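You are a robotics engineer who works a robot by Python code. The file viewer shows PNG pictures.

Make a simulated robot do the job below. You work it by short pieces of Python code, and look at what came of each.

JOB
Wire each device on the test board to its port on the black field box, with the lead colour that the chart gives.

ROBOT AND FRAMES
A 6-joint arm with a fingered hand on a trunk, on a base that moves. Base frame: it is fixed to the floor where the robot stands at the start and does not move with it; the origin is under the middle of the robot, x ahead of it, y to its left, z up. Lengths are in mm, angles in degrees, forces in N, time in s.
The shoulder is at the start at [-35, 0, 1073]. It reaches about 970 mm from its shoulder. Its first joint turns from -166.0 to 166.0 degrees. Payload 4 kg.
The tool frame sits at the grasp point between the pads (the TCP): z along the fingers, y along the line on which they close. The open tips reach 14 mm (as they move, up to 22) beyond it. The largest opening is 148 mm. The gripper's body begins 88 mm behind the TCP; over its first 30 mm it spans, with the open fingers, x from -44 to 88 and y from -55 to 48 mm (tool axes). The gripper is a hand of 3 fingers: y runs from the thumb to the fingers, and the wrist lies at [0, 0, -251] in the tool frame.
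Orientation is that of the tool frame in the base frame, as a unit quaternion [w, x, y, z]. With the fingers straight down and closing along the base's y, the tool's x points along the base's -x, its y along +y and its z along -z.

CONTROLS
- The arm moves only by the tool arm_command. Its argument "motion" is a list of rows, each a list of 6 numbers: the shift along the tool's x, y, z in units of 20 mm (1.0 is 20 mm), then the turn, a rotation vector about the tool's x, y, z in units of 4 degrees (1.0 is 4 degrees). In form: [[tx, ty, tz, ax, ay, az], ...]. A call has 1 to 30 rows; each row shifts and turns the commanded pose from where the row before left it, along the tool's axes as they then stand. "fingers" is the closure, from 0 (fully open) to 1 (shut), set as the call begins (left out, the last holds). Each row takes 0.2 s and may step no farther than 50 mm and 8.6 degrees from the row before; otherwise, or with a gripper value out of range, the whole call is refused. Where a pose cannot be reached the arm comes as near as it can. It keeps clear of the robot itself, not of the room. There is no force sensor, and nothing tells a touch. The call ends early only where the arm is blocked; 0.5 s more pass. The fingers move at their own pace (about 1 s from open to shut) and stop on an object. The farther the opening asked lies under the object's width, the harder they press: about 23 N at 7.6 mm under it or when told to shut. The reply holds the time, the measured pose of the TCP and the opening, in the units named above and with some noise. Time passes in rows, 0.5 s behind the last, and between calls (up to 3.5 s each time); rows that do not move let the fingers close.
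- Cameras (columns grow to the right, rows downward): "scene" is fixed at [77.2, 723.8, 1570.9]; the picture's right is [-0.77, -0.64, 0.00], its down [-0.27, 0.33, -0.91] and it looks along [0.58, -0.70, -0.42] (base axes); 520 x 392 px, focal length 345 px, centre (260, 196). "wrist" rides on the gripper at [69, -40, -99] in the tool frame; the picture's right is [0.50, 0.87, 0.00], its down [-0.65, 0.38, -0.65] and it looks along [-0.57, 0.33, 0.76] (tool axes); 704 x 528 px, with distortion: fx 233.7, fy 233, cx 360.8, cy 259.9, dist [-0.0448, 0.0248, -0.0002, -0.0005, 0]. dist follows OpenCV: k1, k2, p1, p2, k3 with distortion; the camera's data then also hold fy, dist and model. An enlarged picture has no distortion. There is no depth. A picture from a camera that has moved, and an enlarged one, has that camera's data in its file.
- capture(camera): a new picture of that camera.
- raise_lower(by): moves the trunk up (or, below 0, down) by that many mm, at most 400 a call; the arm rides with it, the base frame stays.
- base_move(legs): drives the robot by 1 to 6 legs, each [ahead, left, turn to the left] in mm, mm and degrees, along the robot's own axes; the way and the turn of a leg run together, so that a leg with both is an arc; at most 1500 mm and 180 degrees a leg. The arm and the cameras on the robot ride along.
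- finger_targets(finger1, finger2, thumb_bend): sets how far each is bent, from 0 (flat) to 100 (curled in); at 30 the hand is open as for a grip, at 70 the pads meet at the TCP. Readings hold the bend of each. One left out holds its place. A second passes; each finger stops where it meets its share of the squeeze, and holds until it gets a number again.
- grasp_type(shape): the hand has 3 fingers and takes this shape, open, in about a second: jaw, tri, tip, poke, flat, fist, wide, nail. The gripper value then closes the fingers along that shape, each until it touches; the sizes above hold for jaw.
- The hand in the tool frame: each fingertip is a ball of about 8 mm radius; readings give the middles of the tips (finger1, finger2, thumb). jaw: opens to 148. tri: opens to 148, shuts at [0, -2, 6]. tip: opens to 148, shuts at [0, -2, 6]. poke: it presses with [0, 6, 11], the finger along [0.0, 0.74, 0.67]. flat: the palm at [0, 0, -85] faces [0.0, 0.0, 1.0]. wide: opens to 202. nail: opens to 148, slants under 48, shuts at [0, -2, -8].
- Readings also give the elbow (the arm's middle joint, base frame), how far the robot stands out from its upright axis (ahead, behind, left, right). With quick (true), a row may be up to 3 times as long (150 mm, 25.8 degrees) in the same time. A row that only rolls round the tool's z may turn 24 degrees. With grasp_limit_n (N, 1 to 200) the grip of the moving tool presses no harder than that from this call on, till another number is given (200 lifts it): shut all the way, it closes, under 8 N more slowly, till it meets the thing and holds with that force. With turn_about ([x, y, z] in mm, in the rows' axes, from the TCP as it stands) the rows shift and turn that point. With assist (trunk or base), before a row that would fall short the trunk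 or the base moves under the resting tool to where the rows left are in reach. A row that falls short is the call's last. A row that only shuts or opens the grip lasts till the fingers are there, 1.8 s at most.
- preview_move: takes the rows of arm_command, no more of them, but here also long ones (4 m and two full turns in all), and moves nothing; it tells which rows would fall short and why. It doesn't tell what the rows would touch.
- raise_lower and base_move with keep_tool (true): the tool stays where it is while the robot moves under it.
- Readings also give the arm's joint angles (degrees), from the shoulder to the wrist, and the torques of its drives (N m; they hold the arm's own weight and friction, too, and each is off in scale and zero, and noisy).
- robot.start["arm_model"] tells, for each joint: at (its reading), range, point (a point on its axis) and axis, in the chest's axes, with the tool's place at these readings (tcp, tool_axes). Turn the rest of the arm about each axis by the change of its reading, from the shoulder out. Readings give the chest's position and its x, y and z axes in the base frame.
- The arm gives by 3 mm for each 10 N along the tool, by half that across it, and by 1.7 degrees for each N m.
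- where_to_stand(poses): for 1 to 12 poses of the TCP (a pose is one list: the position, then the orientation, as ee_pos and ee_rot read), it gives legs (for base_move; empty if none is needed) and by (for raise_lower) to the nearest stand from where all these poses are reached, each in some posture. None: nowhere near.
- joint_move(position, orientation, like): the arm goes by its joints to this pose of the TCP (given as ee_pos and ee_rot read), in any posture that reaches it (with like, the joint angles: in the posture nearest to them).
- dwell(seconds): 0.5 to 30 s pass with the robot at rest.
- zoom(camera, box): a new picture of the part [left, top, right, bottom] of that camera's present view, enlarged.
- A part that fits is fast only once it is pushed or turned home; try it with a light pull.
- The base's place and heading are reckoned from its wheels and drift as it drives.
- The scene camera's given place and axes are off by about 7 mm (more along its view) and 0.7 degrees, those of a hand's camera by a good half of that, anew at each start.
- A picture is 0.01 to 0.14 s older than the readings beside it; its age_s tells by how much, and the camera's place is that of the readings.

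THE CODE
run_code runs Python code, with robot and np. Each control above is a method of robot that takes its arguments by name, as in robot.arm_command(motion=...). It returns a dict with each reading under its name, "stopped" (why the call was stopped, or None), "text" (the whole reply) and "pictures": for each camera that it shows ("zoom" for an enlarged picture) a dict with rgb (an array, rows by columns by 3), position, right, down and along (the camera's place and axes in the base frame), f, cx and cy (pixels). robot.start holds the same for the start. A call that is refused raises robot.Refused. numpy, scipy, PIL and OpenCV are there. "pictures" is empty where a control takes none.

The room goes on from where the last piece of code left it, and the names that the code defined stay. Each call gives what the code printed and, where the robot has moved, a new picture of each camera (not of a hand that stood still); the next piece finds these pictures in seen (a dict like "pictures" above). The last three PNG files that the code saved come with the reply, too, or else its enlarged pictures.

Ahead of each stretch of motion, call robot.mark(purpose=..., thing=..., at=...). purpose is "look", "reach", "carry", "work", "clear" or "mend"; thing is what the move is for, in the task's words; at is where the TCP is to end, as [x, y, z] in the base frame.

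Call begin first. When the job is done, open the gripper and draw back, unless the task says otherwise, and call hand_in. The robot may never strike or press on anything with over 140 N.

Request:
begin()

```text
The code runs in /workdir/runs/start0.
t: 0.0
ee_pos: [219.6, -265.1, 1368.4]
ee_rot: [0.0, 0.0, 1.0, -0.001]
width: 147.9
shape: jaw
bend: [30.0, 30.0, 30.0]
fingertips: [[71.1, 41.2, 5.9], [-70.8, 40.8, 5.8], [0.0, -82.1, 5.7]]
joint angles: [59.1, -1.2, 0.0, 61.2, 9.2, 114.7, -144.8]
joint torques: [0.93, -9.49, -0.62, -6.14, -0.05, 0.04, 0.01]
elbow: [45.5, -26.4, 1438.3]
trunk travel left (down, up): [-225.0, 92.0]
robot x, y, heading: [3.3, 2.6, -0.0]
stands out: [303.0, 302.0, 353.0, 357.0]
chest position: [-64.3, -0.5, 1077.5]
chest axes: [[0.9857, 0.0, -0.1686], [0.0, 1.0, 0.0], [0.1686, 0.0, 0.9857]]
at 0 s; pictures: scene, wrist
```

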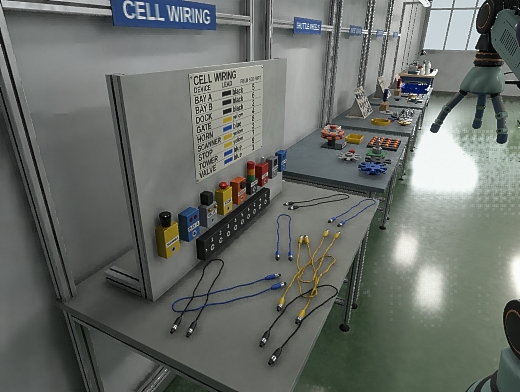

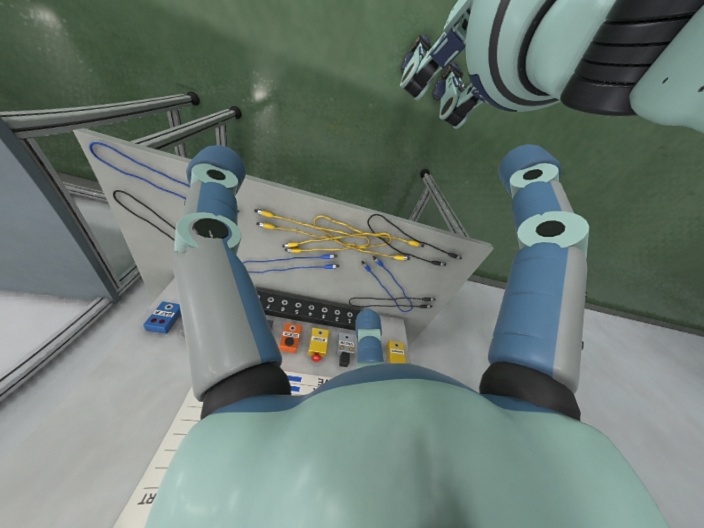

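```python
print(robot.start.keys())
print(robot.start["arm_model"])
for k,v in robot.start["pictures"].items():
    print(k,{a:b for a,b in v.items() if a!='rgb'})
z1=robot.zoom(camera="scene",box=[180,60,280,185])
z2=robot.zoom(camera="scene",box=[145,180,235,270])
z3=robot.zoom(camera="scene",box=[210,140,300,230])
print(z1['text'])
```

```text
dict_keys(['stopped', 'text', 't', 'ee_pos', 'ee_rot', 'width', 'shape', 'bend', 'fingertips', 'joint angles', 'joint torques', 'elbow', 'trunk travel left (down, up)', 'robot x, y, heading', 'stands out', 'chest position', 'chest axes', 'pictures', 'arm_model'])
{'at': [59.07, -1.21, 0.0, 61.15, 9.18, 114.73, -144.85], 'range': [[-164.0, 164.0], [-84.0, 118.0], [0.0, 0.0], [2.0, 147.0], [-164.0, 164.0], [-115.0, 115.0], [-172.0, 172.0]], 'point': [[30.0, 0.0, -167.5], [30.0, 0.0, 0.0], [28.8, 2.0, 112.3], [45.5, -25.9, 375.1], [84.9, -91.6, 463.4], [189.5, -266.1, 581.1], [201.3, -266.1, 512.1]], 'axis': [[0.0, 0.0, -1.0], [0.8578, 0.514, 0.0], [0.0, 0.0, 0.0], [0.8578, 0.514, 0.0], [0.4449, -0.7425, 0.5008], [0.8058, 0.5759, 0.1381], [0.169, -0.0002, -0.9856]], 'slides': [False, False, False, False, False, False, False], 'tcp': [231.8, -266.2, 334.0], 'tool_axes': [[-0.9856, -0.0002, -0.169], [-0.0002, 1.0, -0.0002], [0.169, -0.0002, -0.9856]]}
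scene {'position': array([  77.2,  723.8, 1570.9]), 'right': array([-0.771 , -0.6369,  0.    ]), 'down': array([-0.2686,  0.3251, -0.9067]), 'along': array([ 0.5775, -0.6991, -0.4217]), 'f': 345.3, 'cx': 260.0, 'cy': 196.0, 'age_s': 0.101}
wrist {'position': array([ 150.9, -305.9, 1467.2]), 'right': array([-4.996e-01,  8.663e-01, -2.000e-04]), 'down': array([0.6554, 0.3782, 0.6537]), 'along': array([ 0.5665,  0.3264, -0.7567]), 'f': 233.7, 'cx': 360.8, 'cy': 259.9, 'fy': 233.0, 'dist': array([-0.0448,  0.0248, -0.0002, -0.0005,  0.    ]), 'model': 'radial', 'age_s': 0.106}
3.14 times; it has an f, cx and cy of its own
at 0 s; pictures: 002_zoom.png, 003_zoom.png, 004_zoom.png
```

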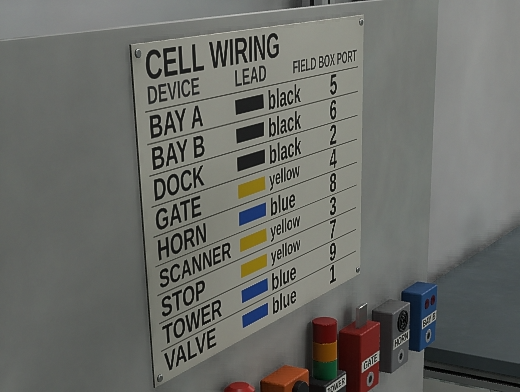

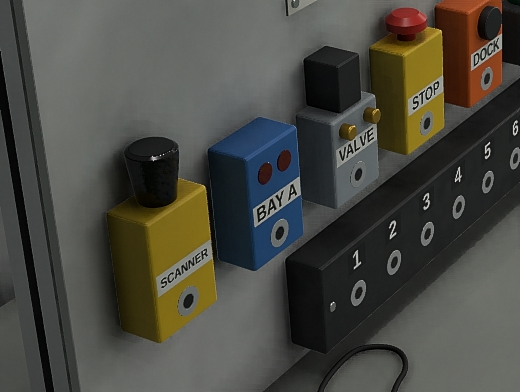

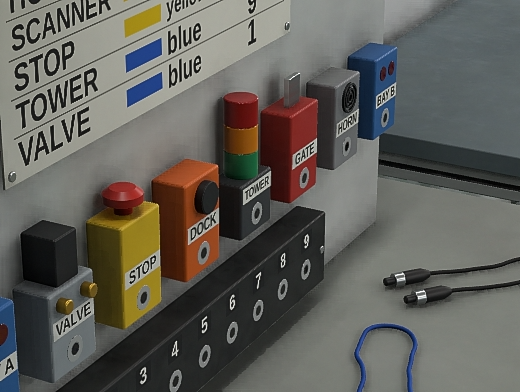

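```python
import cv2, os
from PIL import Image
def save(name,img): Image.fromarray(img).save(name)
z1=robot.zoom(camera="scene",box=[160,250,290,348])
z2=robot.zoom(camera="scene",box=[240,275,360,370])
z3=robot.zoom(camera="scene",box=[265,185,385,280])
print(z1['pictures']['zoom'].keys(), z1['pictures']['zoom']['rgb'].shape)
print(z1['text'])
print(os.getcwd(), os.listdir('.'))
```

```text
dict_keys(['position', 'right', 'down', 'along', 'f', 'cx', 'cy', 'age_s', 'rgb']) (392, 520, 3)
4.00 times; it has an f, cx and cy of its own
/workdir/runs/start0 ['now.json', '.link', '.new', '.mark', '.shown', 'printed.txt', 'pics']
at 0 s; pictures: 005_zoom.png, 006_zoom.png, 007_zoom.png
```

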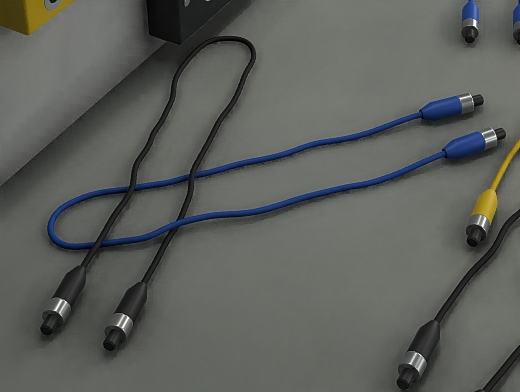

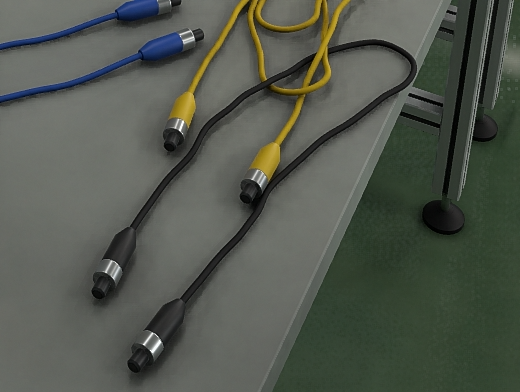

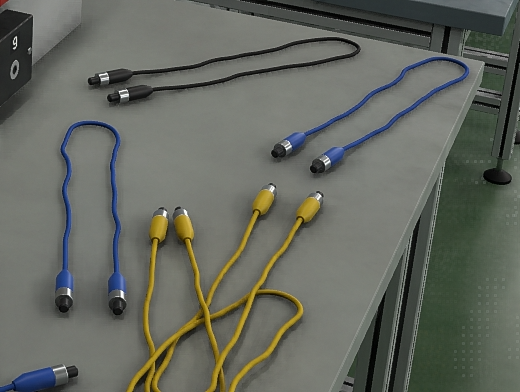

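```python
z4=robot.zoom(camera="wrist",box=[240,180,480,360])
z5=robot.zoom(camera="wrist",box=[60,110,300,350])
z6=robot.zoom(camera="wrist",box=[250,275,390,380])
for z in (z4,z5,z6):
    p=z['pictures']['zoom']; print({a:b for a,b in p.items() if a!='rgb'}, p['rgb'].shape)
print(os.listdir('pics'))
```

```text
{'position': array([ 150.9, -305.9, 1467.2]), 'right': array([-4.996e-01,  8.663e-01, -2.000e-04]), 'down': array([0.6554, 0.3782, 0.6537]), 'along': array([ 0.5665,  0.3264, -0.7567]), 'f': 669.0, 'cx': 354.0, 'cy': 232.5, 'age_s': 0.106} (525, 704, 3)
{'position': array([ 150.9, -305.9, 1467.2]), 'right': array([-4.996e-01,  8.663e-01, -2.000e-04]), 'down': array([0.6554, 0.3782, 0.6537]), 'along': array([ 0.5665,  0.3264, -0.7567]), 'f': 499.8, 'cx': 739.8, 'cy': 327.5, 'age_s': 0.106} (525, 704, 3)
{'position': array([ 150.9, -305.9, 1467.2]), 'right': array([-4.996e-01,  8.663e-01, -2.000e-04]), 'down': array([0.6554, 0.3782, 0.6537]), 'along': array([ 0.5665,  0.3264, -0.7567]), 'f': 1143.2, 'cx': 554.9, 'cy': -74.3, 'age_s': 0.106} (525, 704, 3)
['001_scene.png', '007_zoom.json', '004_zoom.png', '008_zoom.png', '000_scene.png', '003_zoom.json', '005_zoom.png', '002_zoom.json', '000_wrist.json', '000_scene.json', '001_wrist.json', '007_zoom.png', '010_zoom.json', '001_wrist.png', '008_zoom.json', '009_zoom.png', '000_wrist.png', '006_zoom.json', '006_zoom.png', '004_zoom.json', '010_zoom.png', '003_zoom.png', '009_zoom.json', '002_zoom.png', '005_zoom.json', '001_scene.json']
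at 0 s; pictures: 008_zoom.png, 009_zoom.png, 010_zoom.png
```

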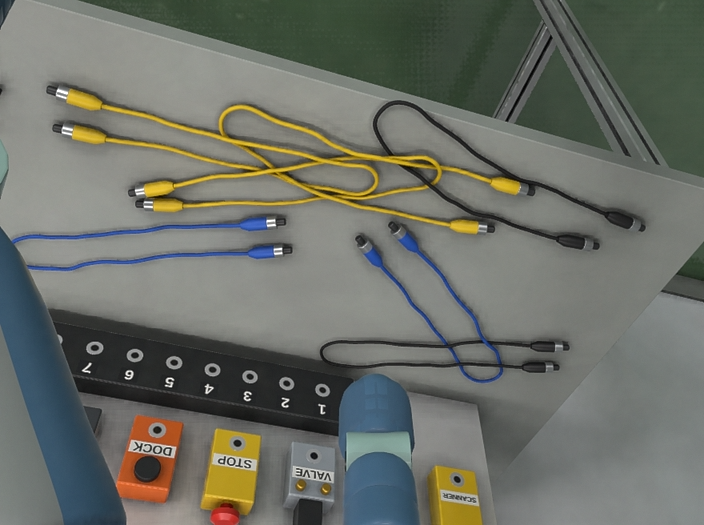

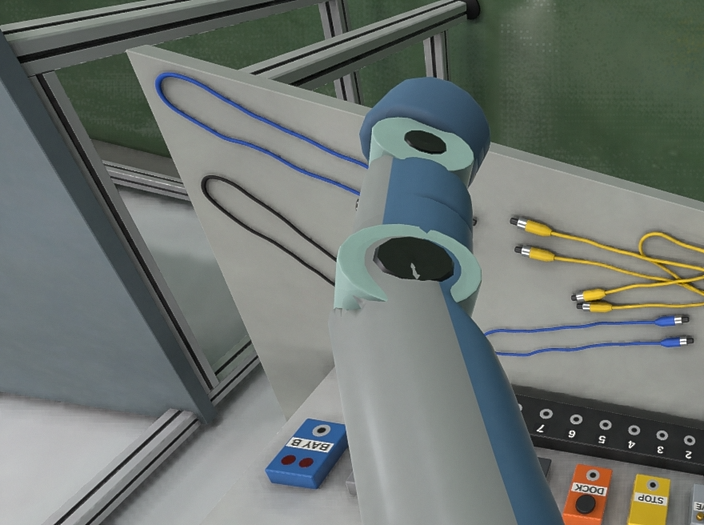

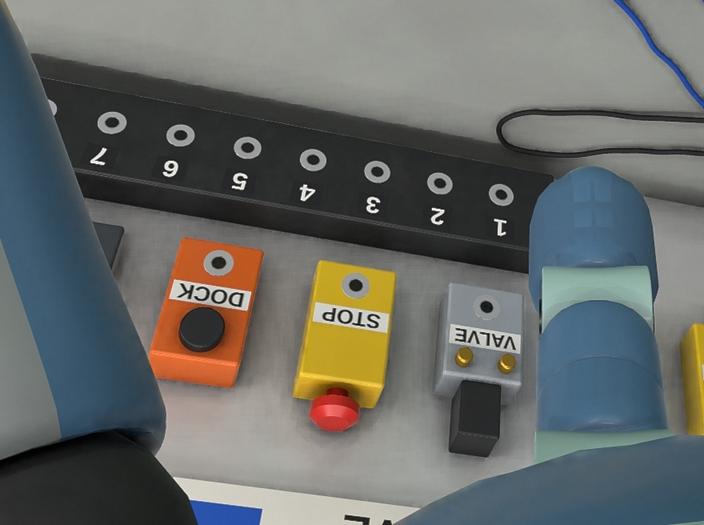

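```python
from scipy.spatial.transform import Rotation as Rot
from scipy.optimize import least_squares
np.set_printoptions(precision=2,suppress=True,linewidth=160)
def ray(p,u,v):
    if 'dist' in p and p.get('dist') is not None:
        K=np.array([[p['f'],0,p['cx']],[0,p.get('fy',p['f']),p['cy']],[0,0,1.]])
        x,y=cv2.undistortPoints(np.array([[[u,v]]],float),K,np.array(p['dist'],float))[0,0]
    else:
        x,y=(u-p['cx'])/p['f'],(v-p['cy'])/p.get('fy',p['f'])
    d=np.array(p['along'])+x*np.array(p['right'])+y*np.array(p['down'])
    return np.array(p['position'],float),d/np.linalg.norm(d)
def proj(p,P):
    P=np.atleast_2d(np.array(P,float))-p['position']
    c=np.stack([P@p['right'],P@p['down'],P@p['along']],1)
    x,y=c[:,0]/c[:,2],c[:,1]/c[:,2]
    if p.get('dist') is not None:
        k1,k2,p1,p2,k3=p['dist']; r2=x*x+y*y; s=1+k1*r2+k2*r2*r2+k3*r2**3
        x,y=x*s+2*p1*x*y+p2*(r2+2*x*x), y*s+p1*(r2+2*y*y)+2*p2*x*y
    return np.squeeze(np.stack([p['cx']+p['f']*x,p['cy']+p.get('fy',p['f'])*y],1))
def tri(rays):
    A=np.zeros((3,3));b=np.zeros(3)
    for o,d in rays:
        M=np.eye(3)-np.outer(d,d);A+=M;b+=M@o
    X=np.linalg.solve(A,b)
    return X,[round(float(np.linalg.norm(np.cross(X-o,d))),1) for o,d in rays]
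def onplane(p,u,v,axis,val):
    o,d=ray(p,u,v); return o+d*(val-o[axis])/d[axis]
def Z(cam,box): return robot.zoom(camera=cam,box=box)['pictures']['zoom']
import json
def loadpic(n):
    p=json.load(open(f'pics/{n}.json')); 
    for k in p:
        if isinstance(p[k],list): p[k]=np.array(p[k])
    p['rgb']=np.array(Image.open(f'pics/{n}.png').convert('RGB')); return p
print(open('pics/003_zoom.json').read())
s3=loadpic('003_zoom'); s4=loadpic('004_zoom'); w10=loadpic('010_zoom'); w8=loadpic('008_zoom'); w9=loadpic('009_zoom')
s5=loadpic('005_zoom'); s6=loadpic('006_zoom'); s7=loadpic('007_zoom')
pairs={'p1':((s3,358,293),(w10,501,195)),'p2':((s3,394,262),(w10,440,183)),'p3':((s3,427,233),(w10,377,172)),'p4':((s3,458,207),(w10,313,160)),'p5':((s3,487,182),(w10,247,148)),
'p6':((s4,232,332),(w10,180,135)),'p7':((s4,258,310),(w10,112,122)),
'VALVE':((s3,358,174),(w10,486,307)),'STOP':((s3,426,123),(w10,356,286)),'DOCK':((s3,486,79),(w10,218,263)),
'SCANNER':((s3,188,301),(w8,456,479)),'BAYB':((s4,385,117),(w9,321,431)),
'blk1a':((s5,47,330),(w8,558,367)),'blk1b':((s5,110,346),(w8,568,346)),
'blk2a':((s6,99,293),(w8,598,245)),'blk2b':((s6,135,366),(w8,645,228)),
'blu1a':((s5,482,99),(w8,359,238)),'blu1b':((s5,505,132),(w8,391,225)),
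'blu2a':((s7,64,307),(w8,292,248)),'blu2b':((s7,117,310),(w8,286,221)),
'y1':((s7,320,194),(w8,48,89)),'y2':((s7,272,186),(w8,54,128)),
}
for k,v in pairs.items():
    print(k,*tri([ray(*a) for a in v]))
```

```text
{"position": [77.2, 723.8, 1570.9], "right": [-0.771, -0.6369, 0.0], "down": [-0.2686, 0.3251, -0.9067], "along": [0.5775, -0.6991, -0.4217], "f": 1504.1, "cx": 564.9, "cy": 69.7, "age_s": 0.101}
p1 [851.13  46.26 901.15] [0.7, 0.7]
p2 [861.66  -4.38 901.27] [0.8, 0.8]
p3 [873.15 -54.91 901.5 ] [0.5, 0.5]
p4 [ 884.49 -105.25  900.83] [0.0, 0.0]
p5 [ 896.22 -155.95  900.41] [0.4, 0.4]
p6 [ 906.68 -206.72  900.69] [0.3, 0.3]
p7 [ 917.45 -256.91  900.49] [0.5, 0.5]
VALVE [ 851.28   37.73 1005.58] [1.0, 1.0]
STOP [ 872.37  -58.62 1005.78] [0.4, 0.4]
DOCK [ 894.43 -156.1  1004.69] [0.3, 0.3]
SCANNER [ 809.84  231.44 1004.95] [1.8, 1.8]
BAYB [ 978.63 -543.29 1005.44] [2.7, 2.7]
blk1a [689.15 349.5  853.63] [2.0, 2.0]
blk1b [646.76 331.05 852.51] [2.3, 2.3]
blk2a [479.83 231.02 852.26] [1.3, 1.3]
blk2b [429.81 259.03 853.95] [1.0, 1.0]
blu1a [613.91 -31.96 854.43] [0.3, 0.3]
blu1b [575.38  -9.72 855.08] [1.1, 1.1]
blu2a [672.29 -94.67 853.41] [1.2, 1.2]
blu2b [ 635.79 -120.53  853.46] [0.4, 0.4]
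y1 [ 597.8  -409.34  851.51] [1.9, 1.9]
y2 [ 641.46 -392.51  851.91] [2.0, 2.0]
at 0 s; pictures: none, as the robot has not moved
```

```python
def mosaic(cam,x0,y0,x1,y1,w,h,ov=6):
    ps=[]
    for y in range(y0,y1,h-ov):
        for x in range(x0,x1,w-ov):
            W,H=(520,392) if cam=='scene' else (704,528)
            xx=min(x,W-w);yy=min(y,H-h)
            ps.append(Z(cam,[xx,yy,xx+w,yy+h]))
    return ps
def ortho(ps,O,U,V,W,H,s):
    # pixel (i,j) -> O+U*j*s+V*i*s
    jj,ii=np.meshgrid(np.arange(W),np.arange(H))
    P=(np.array(O)[None]+jj.reshape(-1,1)*s*np.array(U)[None]+ii.reshape(-1,1)*s*np.array(V)[None])
    out=np.zeros((H,W,3),np.uint8);best=np.zeros((H,W))
    for p in ps:
        uv=proj(p,P).reshape(H,W,2).astype(np.float32)
        h,w=p['rgb'].shape[:2]
        front=((P-p['position'])@p['along']).reshape(H,W)>0
        m=np.minimum(np.minimum(uv[...,0],w-1-uv[...,0]),np.minimum(uv[...,1],h-1-uv[...,1]))*front
        im=cv2.remap(p['rgb'],uv[...,0],uv[...,1],cv2.INTER_CUBIC)
        k=m>best; out[k]=im[k];best[k]=m[k]
    return out
TH=np.radians(12.4)
def setboard(th):
    global TH,EX,EY,EZ,RB
    TH=th;EX=np.array([np.cos(th),np.sin(th),0]);EY=np.array([-np.sin(th),np.cos(th),0]);EZ=np.array([0,0,1.]);RB=np.stack([EX,EY,EZ],1)
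setboard(TH)
def B(P): return np.array(P)@RB     # base -> board coords
def Wd(p): return np.array(p)@RB.T  # board -> base
SM=mosaic('scene',140,130,390,380,87,65)
print(len(SM))
def topview(ps,z,x0=380,x1=920,y0=-800,y1=320,s=0.8,grid=True):
    W=int((y1-y0)/s);H=int((x1-x0)/s)
    im=ortho(ps,Wd([x1,y1,z]),-EY,-EX,W,H,s).copy()
    if grid:
        st=50 if s>0.3 else 10
        for y in range(int(np.ceil(y0/st))*st,int(y1)+1,st):
            j=int(round((y1-y)/s)); cv2.line(im,(j,0),(j,8),(255,0,0),1); cv2.putText(im,str(y),(j-14,20),0,0.35,(255,255,0),1)
        for x in range(int(np.ceil(x0/st))*st,int(x1)+1,st):
            i=int(round((x1-x)/s)); cv2.line(im,(0,i),(8,i),(255,0,0),1); cv2.putText(im,str(x),(10,i+4),0,0.35,(255,255,0),1)
    return im
def frontview(ps,x,y0=-800,y1=150,z0=830,z1=1150,s=0.7,grid=True):
    W=int((y1-y0)/s);H=int((z1-z0)/s)
    im=ortho(ps,Wd([x,y1,z1]),-EY,-EZ,W,H,s).copy()
    if grid:
        st=50 if s>0.3 else 10
        for y in range(int(np.ceil(y0/st))*st,int(y1)+1,st):
            j=int(round((y1-y)/s)); cv2.line(im,(j,0),(j,8),(255,0,0),1); cv2.putText(im,str(y),(j-14,20),0,0.35,(255,255,0),1)
        for zz in range(int(np.ceil(z0/st))*st,int(z1)+1,st):
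            i=int(round((z1-zz)/s)); cv2.line(im,(0,i),(8,i),(255,0,0),1); cv2.putText(im,str(zz),(10,i+4),0,0.35,(255,255,0),1)
    return im
save('top.png',topview(SM,852))
save('front.png',frontview(SM,841))
for k,v in pairs.items():
    print(k,B(tri([ray(*a) for a in v])[0]))
hz=Z('scene',[420,40,520,150]); save('hand.png',hz['rgb'])
```

```text
20
p1 [ 841.2  -137.59  901.15]
p2 [ 840.61 -189.3   901.27]
p3 [ 840.99 -241.13  901.5 ]
p4 [ 841.26 -292.72  900.83]
p5 [ 841.82 -344.76  900.41]
p6 [ 841.14 -396.59  900.69]
p7 [ 840.88 -447.93  900.49]
VALVE [ 839.52 -145.95 1005.58]
STOP [ 839.43 -244.59 1005.78]
DOCK [ 840.05 -344.52 1004.69]
SCANNER [ 840.65   52.14 1004.95]
BAYB [ 839.14 -740.76 1005.44]
blk1a [748.12 193.36 853.63]
blk1b [702.76 184.44 852.51]
blk2a [518.25 122.6  852.26]
blk2b [475.41 160.7  853.95]
blu1a [ 592.73 -163.04  854.43]
blu1b [ 559.87 -133.05  855.08]
blu2a [ 636.28 -236.83  853.41]
blu2b [ 595.08 -254.24  853.46]
y1 [ 495.96 -528.16  851.51]
y2 [ 542.21 -521.1   851.91]
at 0 s; pictures: top.png, front.png, hand.png
```

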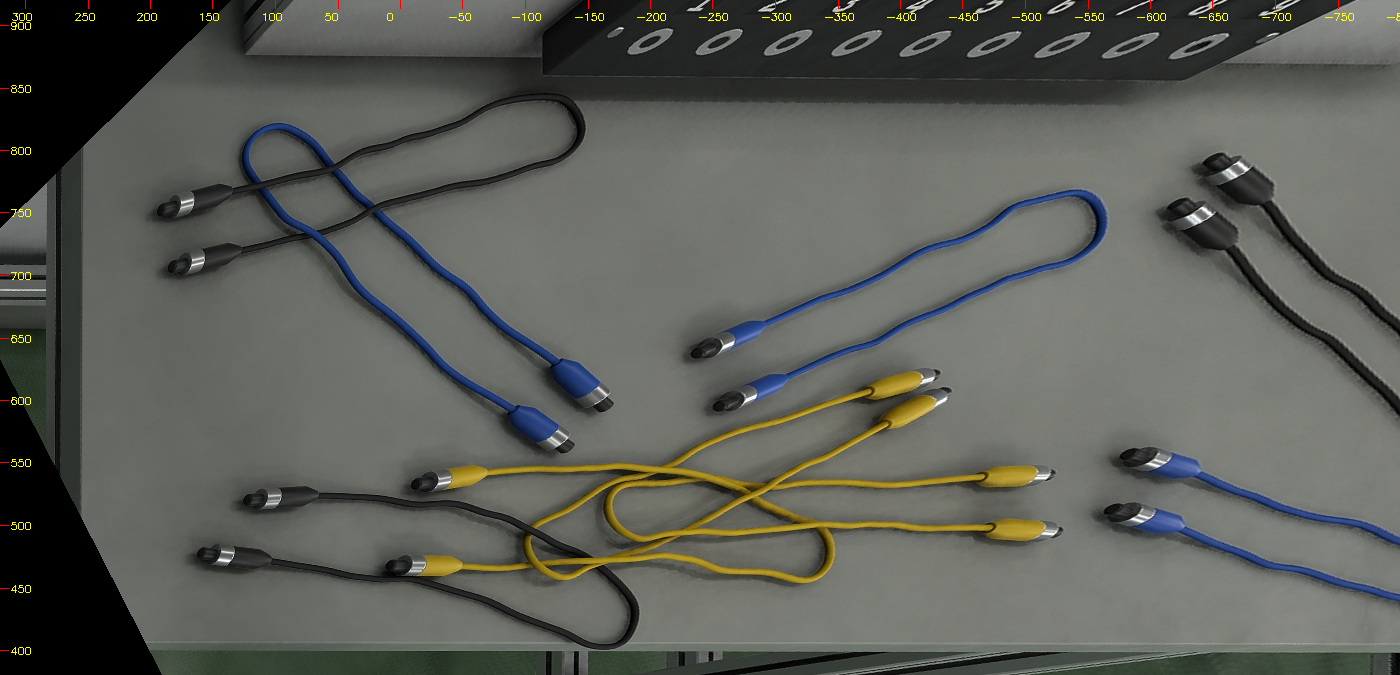

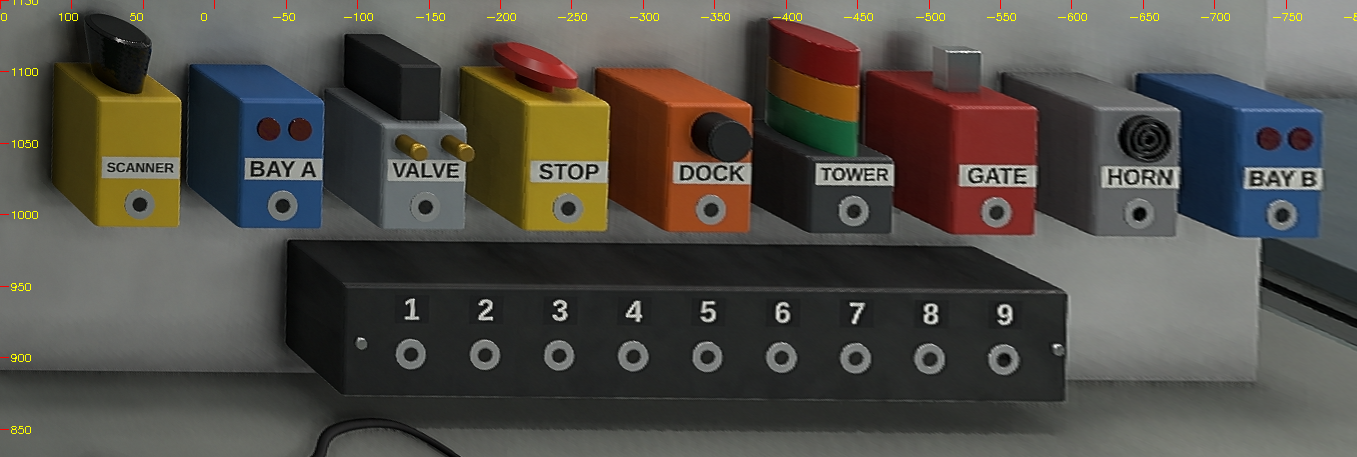

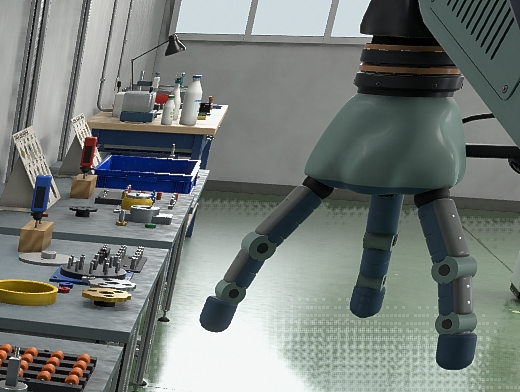

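```python
save('top.png',topview(SM,852,y0=-1000,y1=-300,s=0.7))
CH=mosaic('scene',180,60,280,190,87,65)
save('chart.png',frontview(CH,882,y0=-620,y1=-80,z0=1100,z1=1560,s=0.7))
WM=mosaic('wrist',240,190,480,330,117,88)
a=topview(WM,852,x0=440,x1=680,y0=-560,y1=-100,s=0.3)
save('topw.png',a)
```

```text
at 0 s; pictures: top.png, chart.png, topw.png
```

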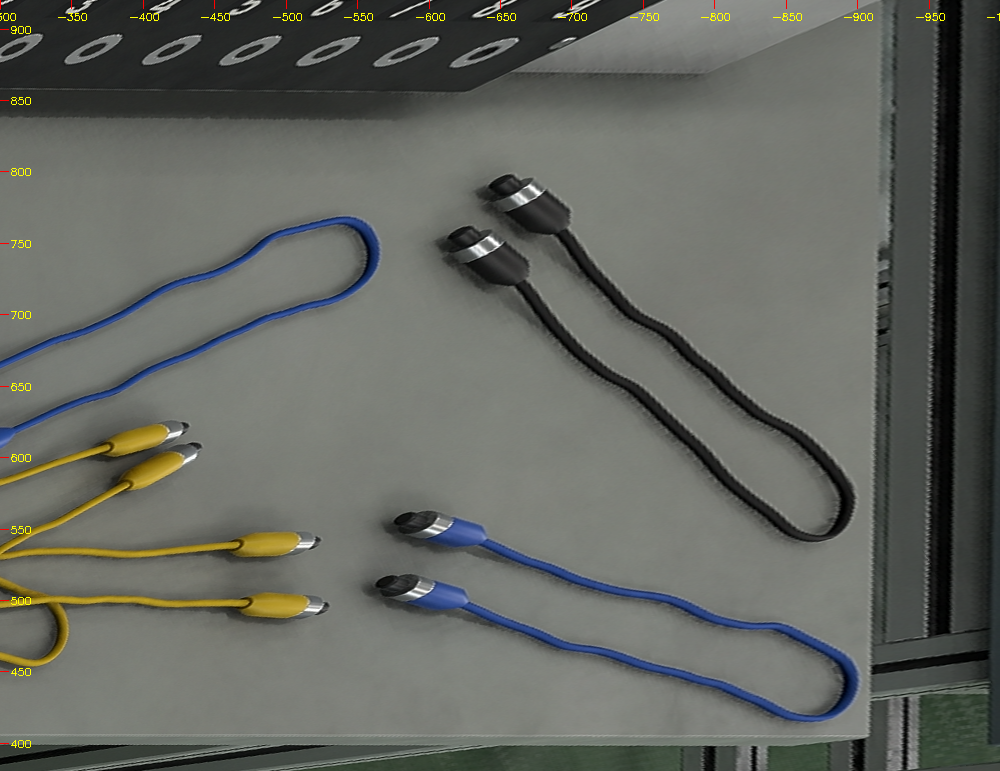

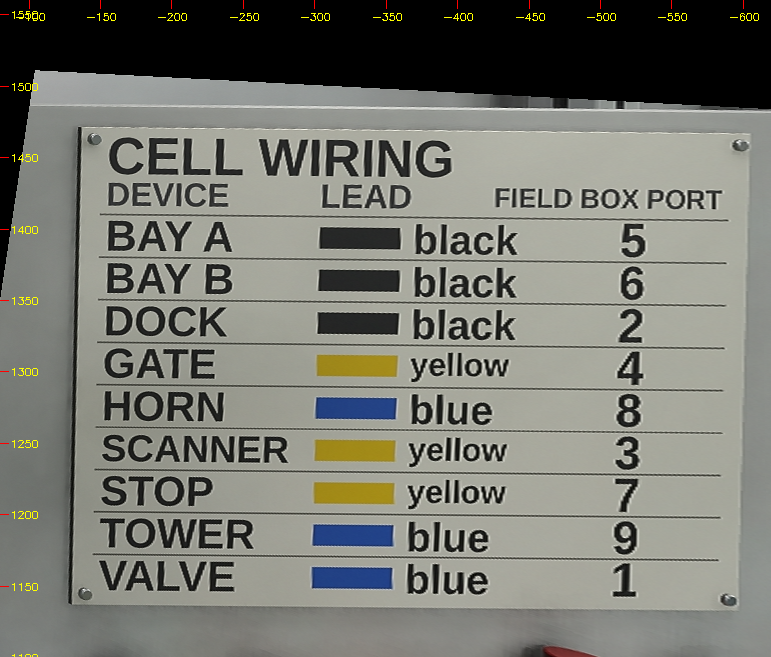

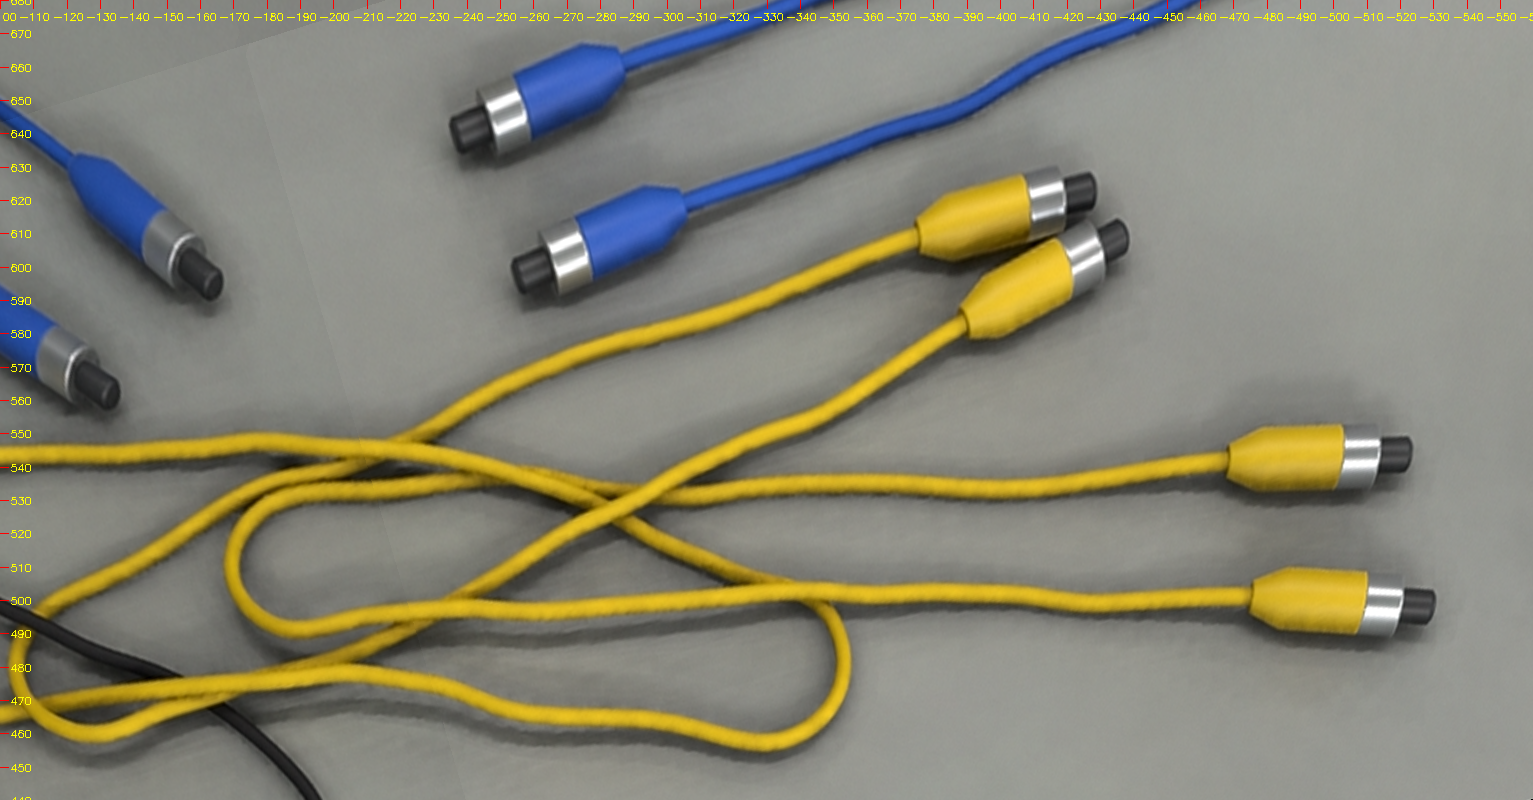

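```python
hz=Z('scene',[425,75,515,145]); save('hand.png',cv2.resize(hz['rgb'],None,fx=2,fy=2,interpolation=cv2.INTER_CUBIC))
a=Z('wrist',[310,290,430,380]); save('f2.png',a['rgb'])
b=Z('wrist',[450,130,630,270]); save('f1.png',b['rgb'])
print([m for m in dir(robot) if not m.startswith('_')])
print(hz['f'],a['f'],b['f'])
```

```text
['Refused', 'start']
1933.9 1335.4 855.3
at 0 s; pictures: hand.png, f2.png, f1.png
```

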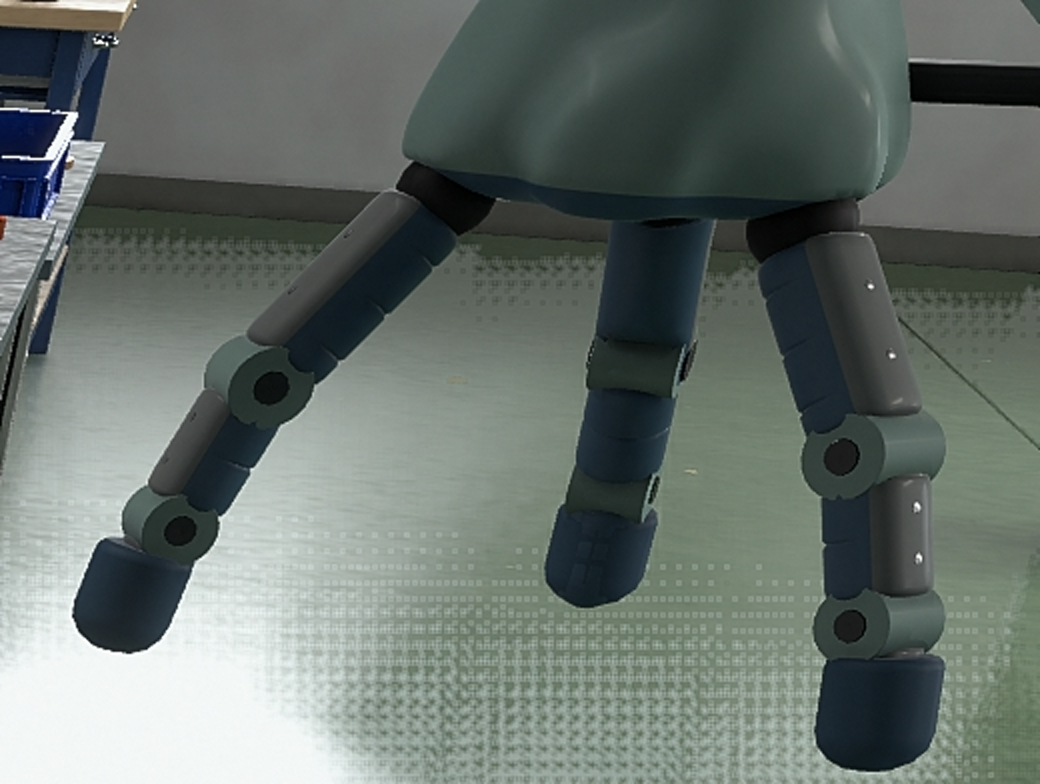

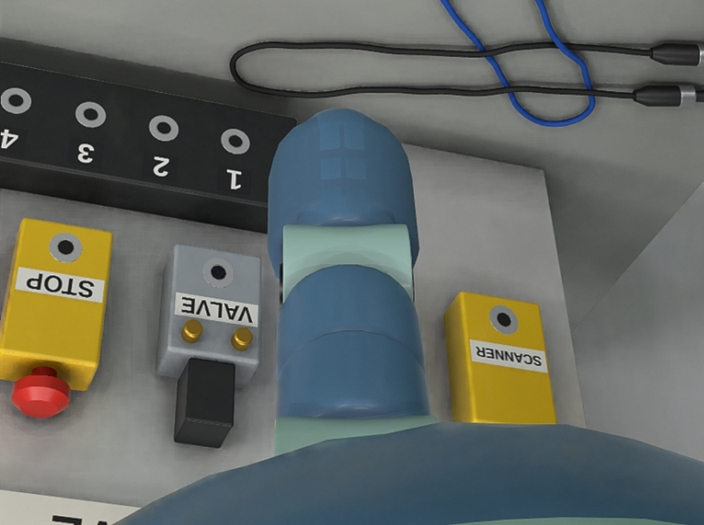

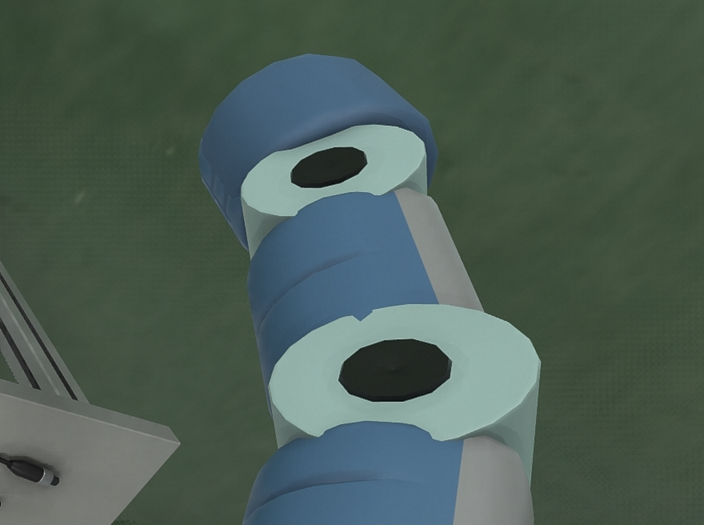

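```python
def Rq(q): return Rot.from_quat([q[1],q[2],q[3],q[0]]).as_matrix()
def qR(R): q=Rot.from_matrix(R).as_quat(); return [float(q[3]),float(q[0]),float(q[1]),float(q[2])]
st=robot.start
P0=np.array(st['ee_pos']);R0=Rq(st['ee_rot'])
# finger2 plane
az=np.radians(150); er=R0@np.array([np.cos(az),np.sin(az),0]); ez=R0[:,2]; en=np.cross(er,ez)
def fpl(u,v,off=0):
    o,d=ray(hz,u/2,v/2); t=((P0+off*en-o)@en)/(d@en); X=o+t*d-P0; return np.array([X@er,X@ez])
print('en',en, 'cam side',(hz['position']-P0)@en)
sg=np.sign((hz['position']-P0)@en)
for n,(u,v,o) in dict(base=(452,188,0),j2=(271,387,10),j3=(181,530,9),end=(112,651,0),capL=(76,597,0),capR=(176,615,0),capTL=(97,541,0),capTR=(192,567,0)).items(): print(n,fpl(u,v,o*sg))
for t in st['fingertips']:
    X=P0+R0@np.array(t); print(t,2*proj(hz,X),proj(a,X),proj(b,X))
am=st['arm_model']
JA=np.array(am['at']);JP=np.array(am['point']);JX=np.array(am['axis']);JR=np.array(am['range'])
T0=np.array(am['tcp']);TA=np.array(am['tool_axes'])
print(TA, np.array(st['chest axes']).T@TA.T, np.array(st['chest axes']).T@T0+st['chest position'])
IDX=[0,1,3,4,5,6]
def fk_chest(q,full=False):
    R=np.eye(3);t=np.zeros(3);pts=[]
    for i in IDX:
        pts.append(R@JP[i]+t)
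        ax=JX[i]/np.linalg.norm(JX[i])
        Ri=Rot.from_rotvec(ax*np.radians(q[i]-JA[i])).as_matrix()
        t=t+R@(JP[i]-Ri@JP[i]);R=R@Ri
    if full: return R@T0+t,R@TA.T,np.array(pts)
    return R@T0+t,R@TA.T
p,R,pts=fk_chest(np.zeros(7),True); print(p,R,pts)
print(robot.where_to_stand(poses=[list(Wd([815,-345,901]))+qR(RB@Rot.from_euler('y',135,degrees=True).as_matrix())])['text'])
```

```text
en [-0.5   0.87 -0.  ] cam side 927.2600690413077
base [ 30.33 -79.66]
j2 [ 60.85 -38.44]
j3 [72.42 -6.51]
end [78.5  23.41]
capL [88.58 11.39]
capR [66.61 14.63]
capTL [86.63 -1.45]
capTR [65.48  3.64]
[71.1, 41.2, 5.9] [848.48 679.88] [1219.75 -671.26] [276.84 167.58]
[-70.8, 40.8, 5.8] [113.25 573.71] [305.47 216.02] [-308.74  735.86]
[0.0, -82.1, 5.7] [577.56 522.42] [-598.45 -669.4 ] [-887.69  168.77]
[[-0.99 -0.   -0.17]
 [-0.    1.   -0.  ]
 [ 0.17 -0.   -0.99]] [[-1. -0.  0.]
 [-0.  1. -0.]
 [-0. -0. -1.]] [ 220.5  -266.7  1367.64]
[ 30.19   0.04 970.65] [[ 0. -1.  0.]
 [ 1.  0. -0.]
 [ 0. -0.  1.]] [[  30.      0.   -167.5 ]
 [  30.      0.      0.  ]
 [  68.1    -0.02  374.38]
 [  30.05    0.01  484.91]
 [  30.09    0.04  719.96]
 [  30.12    0.02  789.96]]
legs: [[225.0, 0.0, 0.0]]
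by: 0.0
at 0 s; pictures: scene, wrist
```

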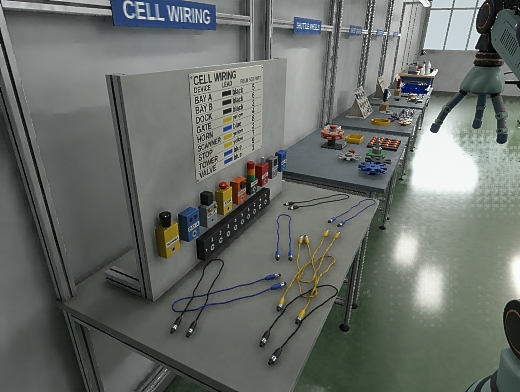

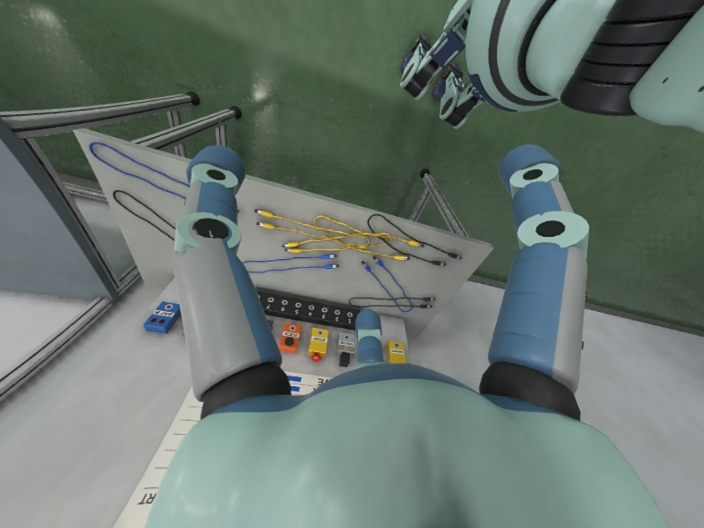

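```python
rs=[robot.capture(camera='wrist') for i in range(5)]
print(rs[0].keys())
for r in rs: print(r.get('ee_pos'),r.get('ee_rot'),r.get('robot x, y, heading'),r['pictures']['wrist']['position'],r['pictures']['wrist']['along'])
def ik_chest(p,R,q0):
    q=np.array(q0,float).copy()
    for it in range(40):
        pp,RR=fk_chest(q)
        e=np.r_[p-pp,300*Rot.from_matrix(R@RR.T).as_rotvec()]
        if np.linalg.norm(e)<0.05: return q,True
        J=np.zeros((6,6))
        Rr=np.eye(3);t=np.zeros(3)
        for k,i in enumerate(IDX):
            ax=JX[i]/np.linalg.norm(JX[i]); a_=Rr@ax; o=Rr@JP[i]+t
            J[:3,k]=np.cross(a_,pp-o);J[3:,k]=300*a_
            Ri=Rot.from_rotvec(ax*np.radians(q[i]-JA[i])).as_matrix()
            t=t+Rr@(JP[i]-Ri@JP[i]);Rr=Rr@Ri
        dq=np.linalg.solve(J.T@J+25*np.eye(6),J.T@e)
        m=np.abs(dq).max()
        if m>0.4: dq*=0.4/m
        q[IDX]+=np.degrees(dq)
    return q,False
def chest_at(bx,by,hd=0):
    # chest pose in board coords for a base at (bx,by), heading hd rel. to board
    Rz=Rot.from_euler('z',hd,degrees=True).as_matrix()
    return np.array([bx,by,0])+Rz@np.array([-67.6,0,1077.5]),Rz@np.array(st['chest axes']).T
def grip_R(head,beta,top='thumb',pitch=0,roll=0):
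    # tool orientation in board coords: plug points along heading (deg from +X'), hand leans back by beta from vertical
    b=np.radians(beta)
    z=np.array([np.sin(b),0,-np.cos(b)]);y=np.array([-np.cos(b),0,-np.sin(b)]);x=np.cross(y,z)
    R=np.stack([x,y,z],1)
    if top=='finger1': R=R@Rot.from_euler('z',-120,degrees=True).as_matrix()
    return Rot.from_euler('ZYX',[head,-pitch,roll],degrees=True).as_matrix()@R
print(grip_R(0,50,'finger1')@np.array([71,41,0]),grip_R(0,50,'thumb')@np.array([0,-82,0]),grip_R(0,50,'finger1')@np.array([69,-40,-99]),grip_R(0,50,'thumb')@np.array([69,-40,-99]))
def ikb(p,R,base,q0):
    c,C=chest_at(*base); return ik_chest(C.T@(np.array(p,float)-c),C.T@R,q0)
qh=np.array([0,20,0,90,0,30,0.])
for top in ('thumb','finger1'):
  print(top)
  for base,name,p,h in [((70,-100),'Kb2a',(523,85,852),97),((70,-100),'port2',(810,-189,901),0),((70,-100),'port5',(810,-345,901),0),((70,-100),'Kb1b',(716,145,852),104),((70,-100),'Bl1',(620,-134,852),-133),((70,-100),'Y1a',(537,-50,852),97),
     ((70,-100),'SCAN',(810,52,1005),0),((70,-450),'Y3',(543,-485,852),-88),((70,-450),'Bl2',(655,-272,852),113),((70,-450),'Bl3',(548,-612,852),72),((70,-550),'Kb3',(730,-640,852),45),((70,-550),'BAYB',(810,-748,1005),0)]:
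    for flip in (0,1):
        q0=qh.copy()
        if flip: q0[4]=170;q0[5]=-30
        q,ok=ikb(p,grip_R(h,50,top),(*base,0),q0); q[[4,6]]=(q[[4,6]]+180)%360-180
        print(' ',name,ok,q.round(0),end='')
    print()
```

```text
dict_keys(['stopped', 'text', 'taken', 'pictures'])
None None None [ 150.9 -305.9 1467.2] [ 0.57  0.33 -0.76]
None None None [ 150.9 -305.9 1467.2] [ 0.57  0.33 -0.76]
None None None [ 150.9 -305.9 1467.2] [ 0.57  0.33 -0.76]
None None None [ 150.9 -305.9 1467.2] [ 0.57  0.33 -0.76]
None None None [ 150.9 -305.9 1467.2] [ 0.57  0.33 -0.76]
[52.7  -0.01 62.81] [52.71  0.   62.82] [-50.28  69.14  94.09] [-50.13 -69.    94.28]
thumb
  Kb2a True [  1.  39.   0. 101.  61.  60.  36.]  Kb2a True [   1.   39.    0.  101. -119.  -60. -144.]
  port2 True [   9.   42.    0.   82.  -64.   -8. -121.]  port2 True [   9.   42.    0.   82.  -64.   -8. -121.]
  port5 True [23. 49.  0. 69. 78. 20. 90.]  port5 True [  23.   49.    0.   69. -102.  -20.  -90.]
  Kb1b False [-5. 69.  0. 34. 48. 82. 67.]  Kb1b False [  -5.   80.    0.   11. -132.  -90. -104.]
  Bl1 False [ -8.  88.   0.  -6. -37. 125. -49.]  Bl1 False [  -8.   87.    0.   -4.  144. -125.  131.]
  Y1a True [15. 42.  0. 93. 52. 70. 34.]  Y1a True [  15.   42.    0.   93. -128.  -70. -146.]
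  SCAN True [ -15.   35.    0.   77.  -55.   16. -119.]  SCAN True [-15.  35.   0.  77. 125. -16.  62.]
  Y3 True [-17.  41.   0.  98. -57.  66. -34.]  Y3 True [-17.  41.   0.  98. 122. -66. 146.]
  Bl2 True [-0. 65.  0. 41. 45. 89. 56.]  Bl2 True [  -0.   65.    0.   41. -135.  -89. -124.]
  Bl3 True [37. 47.  0. 87. 55. 73. 36.]  Bl3 True [  37.   47.    0.   87. -125.  -73. -144.]
  Kb3 True [22. 49.  0. 78. 75. 50. 58.]  Kb3 True [  22.   49.    0.   78. -105.  -50. -122.]
  BAYB True [ 19.  37.   0.  73.  56.  20. 116.]  BAYB True [  19.   37.    0.   73. -124.  -20.  -64.]
finger1
  Kb2a True [  1.  39.   0. 101.  61.  60. -84.]  Kb2a True [   1.   39.    0.  101. -119.  -60.   96.]
  port2 True [  9.  42.   0.  82. 116.   8. -61.]  port2 True [  9.  42.   0.  82. 116.   8. -61.]
  port5 True [ 23.  49.   0.  69.  78.  20. -30.]  port5 True [  23.   49.    0.   69. -102.  -20.  150.]
  Kb1b False [ -5.  89.   0.  -9.  48.  97. -36.]  Kb1b False [  -5.   80.    0.   11. -132.  -90.  136.]
  Bl1 False [  -8.   78.    0.   15.  -33.  117. -162.]  Bl1 False [  -8.   78.    0.   15.  147. -117.   17.]
  Y1a True [ 15.  42.   0.  93.  52.  70. -86.]  Y1a True [  15.   42.    0.   93. -128.  -70.   94.]
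  SCAN True [-15.  35.   0.  77. -55.  16. 121.]  SCAN True [-15.  35.   0.  77. 125. -16. -59.]
  Y3 True [ -17.   41.    0.   98.  -58.   66. -154.]  Y3 True [-17.  41.   0.  98. 122. -66.  26.]
  Bl2 True [ -0.  65.   0.  41.  45.  89. -64.]  Bl2 True [  -0.   65.    0.   41. -135.  -89.  116.]
  Bl3 True [ 37.  47.   0.  87.  55.  73. -84.]  Bl3 True [  37.   47.    0.   87. -125.  -73.   96.]
  Kb3 True [ 22.  49.   0.  78.  75.  50. -61.]  Kb3 True [ 22.  49.   0.  78.  75.  50. -61.]
  BAYB True [19. 37.  0. 73. 56. 20. -4.]  BAYB True [  19.   37.    0.   73. -124.  -20.  176.]
at 0 s; pictures: none, as the robot has not moved
```

```python
a=Z('wrist',[380,0,704,243]); save('a.png',a['rgb'])
b=Z('scene',[390,260,520,392]); save('b.png',b['rgb'])
w0=st['pictures']['wrist']; s0=st['pictures']['scene']
for n,(u,v) in dict(footL=(425,173),footR=(236,112),footR2=(195,98),wheel=(412,90),wheel2=(452,122)).items(): print(n,B(onplane(w0,u,v,2,10)),onplane(w0,u,v,2,10))
print(B(onplane(s0,345,327,2,10)),B(onplane(s0,383,228,2,10)))
c=Z('wrist',[400,150,520,270]); save('c.png',c['rgb'])
```

```text
footL [471.63 214.46  10.  ] [414.57 310.73  10.  ]
footR [ 478.5  -910.81   10.  ] [ 662.92 -786.81   10.  ]
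footR2 [  477.05 -1112.27    10.  ] [ 704.77 -983.89   10.  ]
wheel [105.69 -49.15  10.  ] [113.78 -25.3   10.  ]
wheel2 [169.57 223.97  10.  ] [117.52 255.15  10.  ]
[ 479.2  -893.28   10.  ] [  475.01 -2194.37    10.  ]
at 0 s; pictures: a.png, b.png, c.png
```

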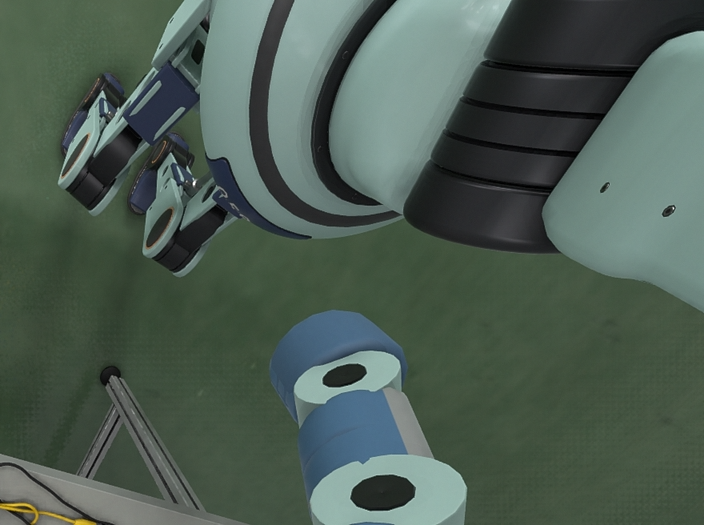

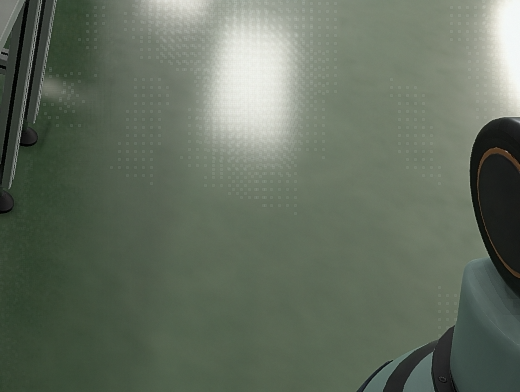

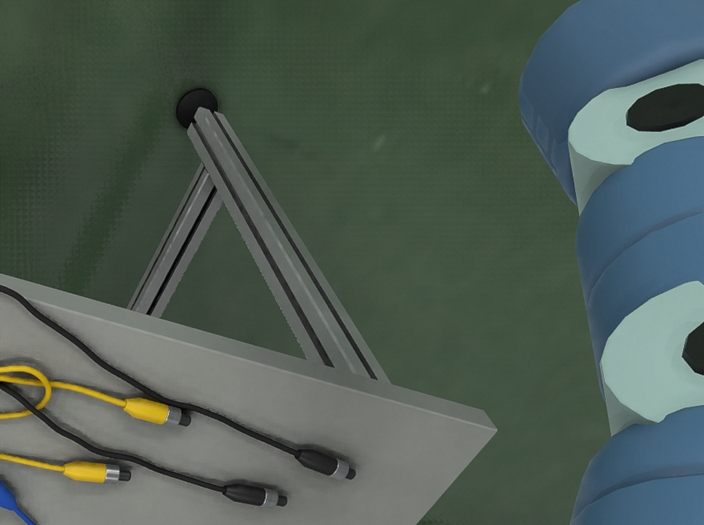

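```python
LOG=[]
last=None
def upd(r):
    global last
    last=r; LOG.append({k:v for k,v in r.items() if k not in('pictures',)})
    return r
def brief(r):
    P=np.array(r['ee_pos']);print('t',r['t'],'stopped',r['stopped'],'B',B(P),'w',r['width'],'bend',r['bend'],'q',r['joint angles'])
robot.mark(purpose='reach',thing='black lead',at=[float(x) for x in Wd([523,85,855])])
r=upd(robot.base_move(legs=[[135.6,12.9,12.4]]))
print(r['text'])
```

```text
t: 1.8
ee_pos: [401.8, -186.8, 1368.2]
ee_rot: [0.0, -0.107, 0.994, -0.001]
width: 147.9
shape: jaw
bend: [30.0, 30.0, 30.0]
fingertips: [[71.1, 41.2, 5.9], [-70.8, 40.8, 5.8], [0.0, -82.1, 5.7]]
joint angles: [59.1, -1.2, 0.0, 61.2, 9.2, 114.7, -144.8]
joint torques: [1.08, -9.5, -0.55, -6.15, 0.04, 0.05, -0.01]
elbow: [179.9, 11.0, 1442.1]
trunk travel left (down, up): [-225.0, 92.0]
robot x, y, heading: [131.1, 27.1, 12.1]
stands out: [303.0, 303.0, 353.0, 357.0]
chest position: [66.7, 12.8, 1078.9]
chest axes: [[0.9632, 0.2098, -0.1682], [-0.2128, 0.9771, 0.0], [0.1644, 0.0358, 0.9857]]
at 2 s; pictures: scene, wrist
```

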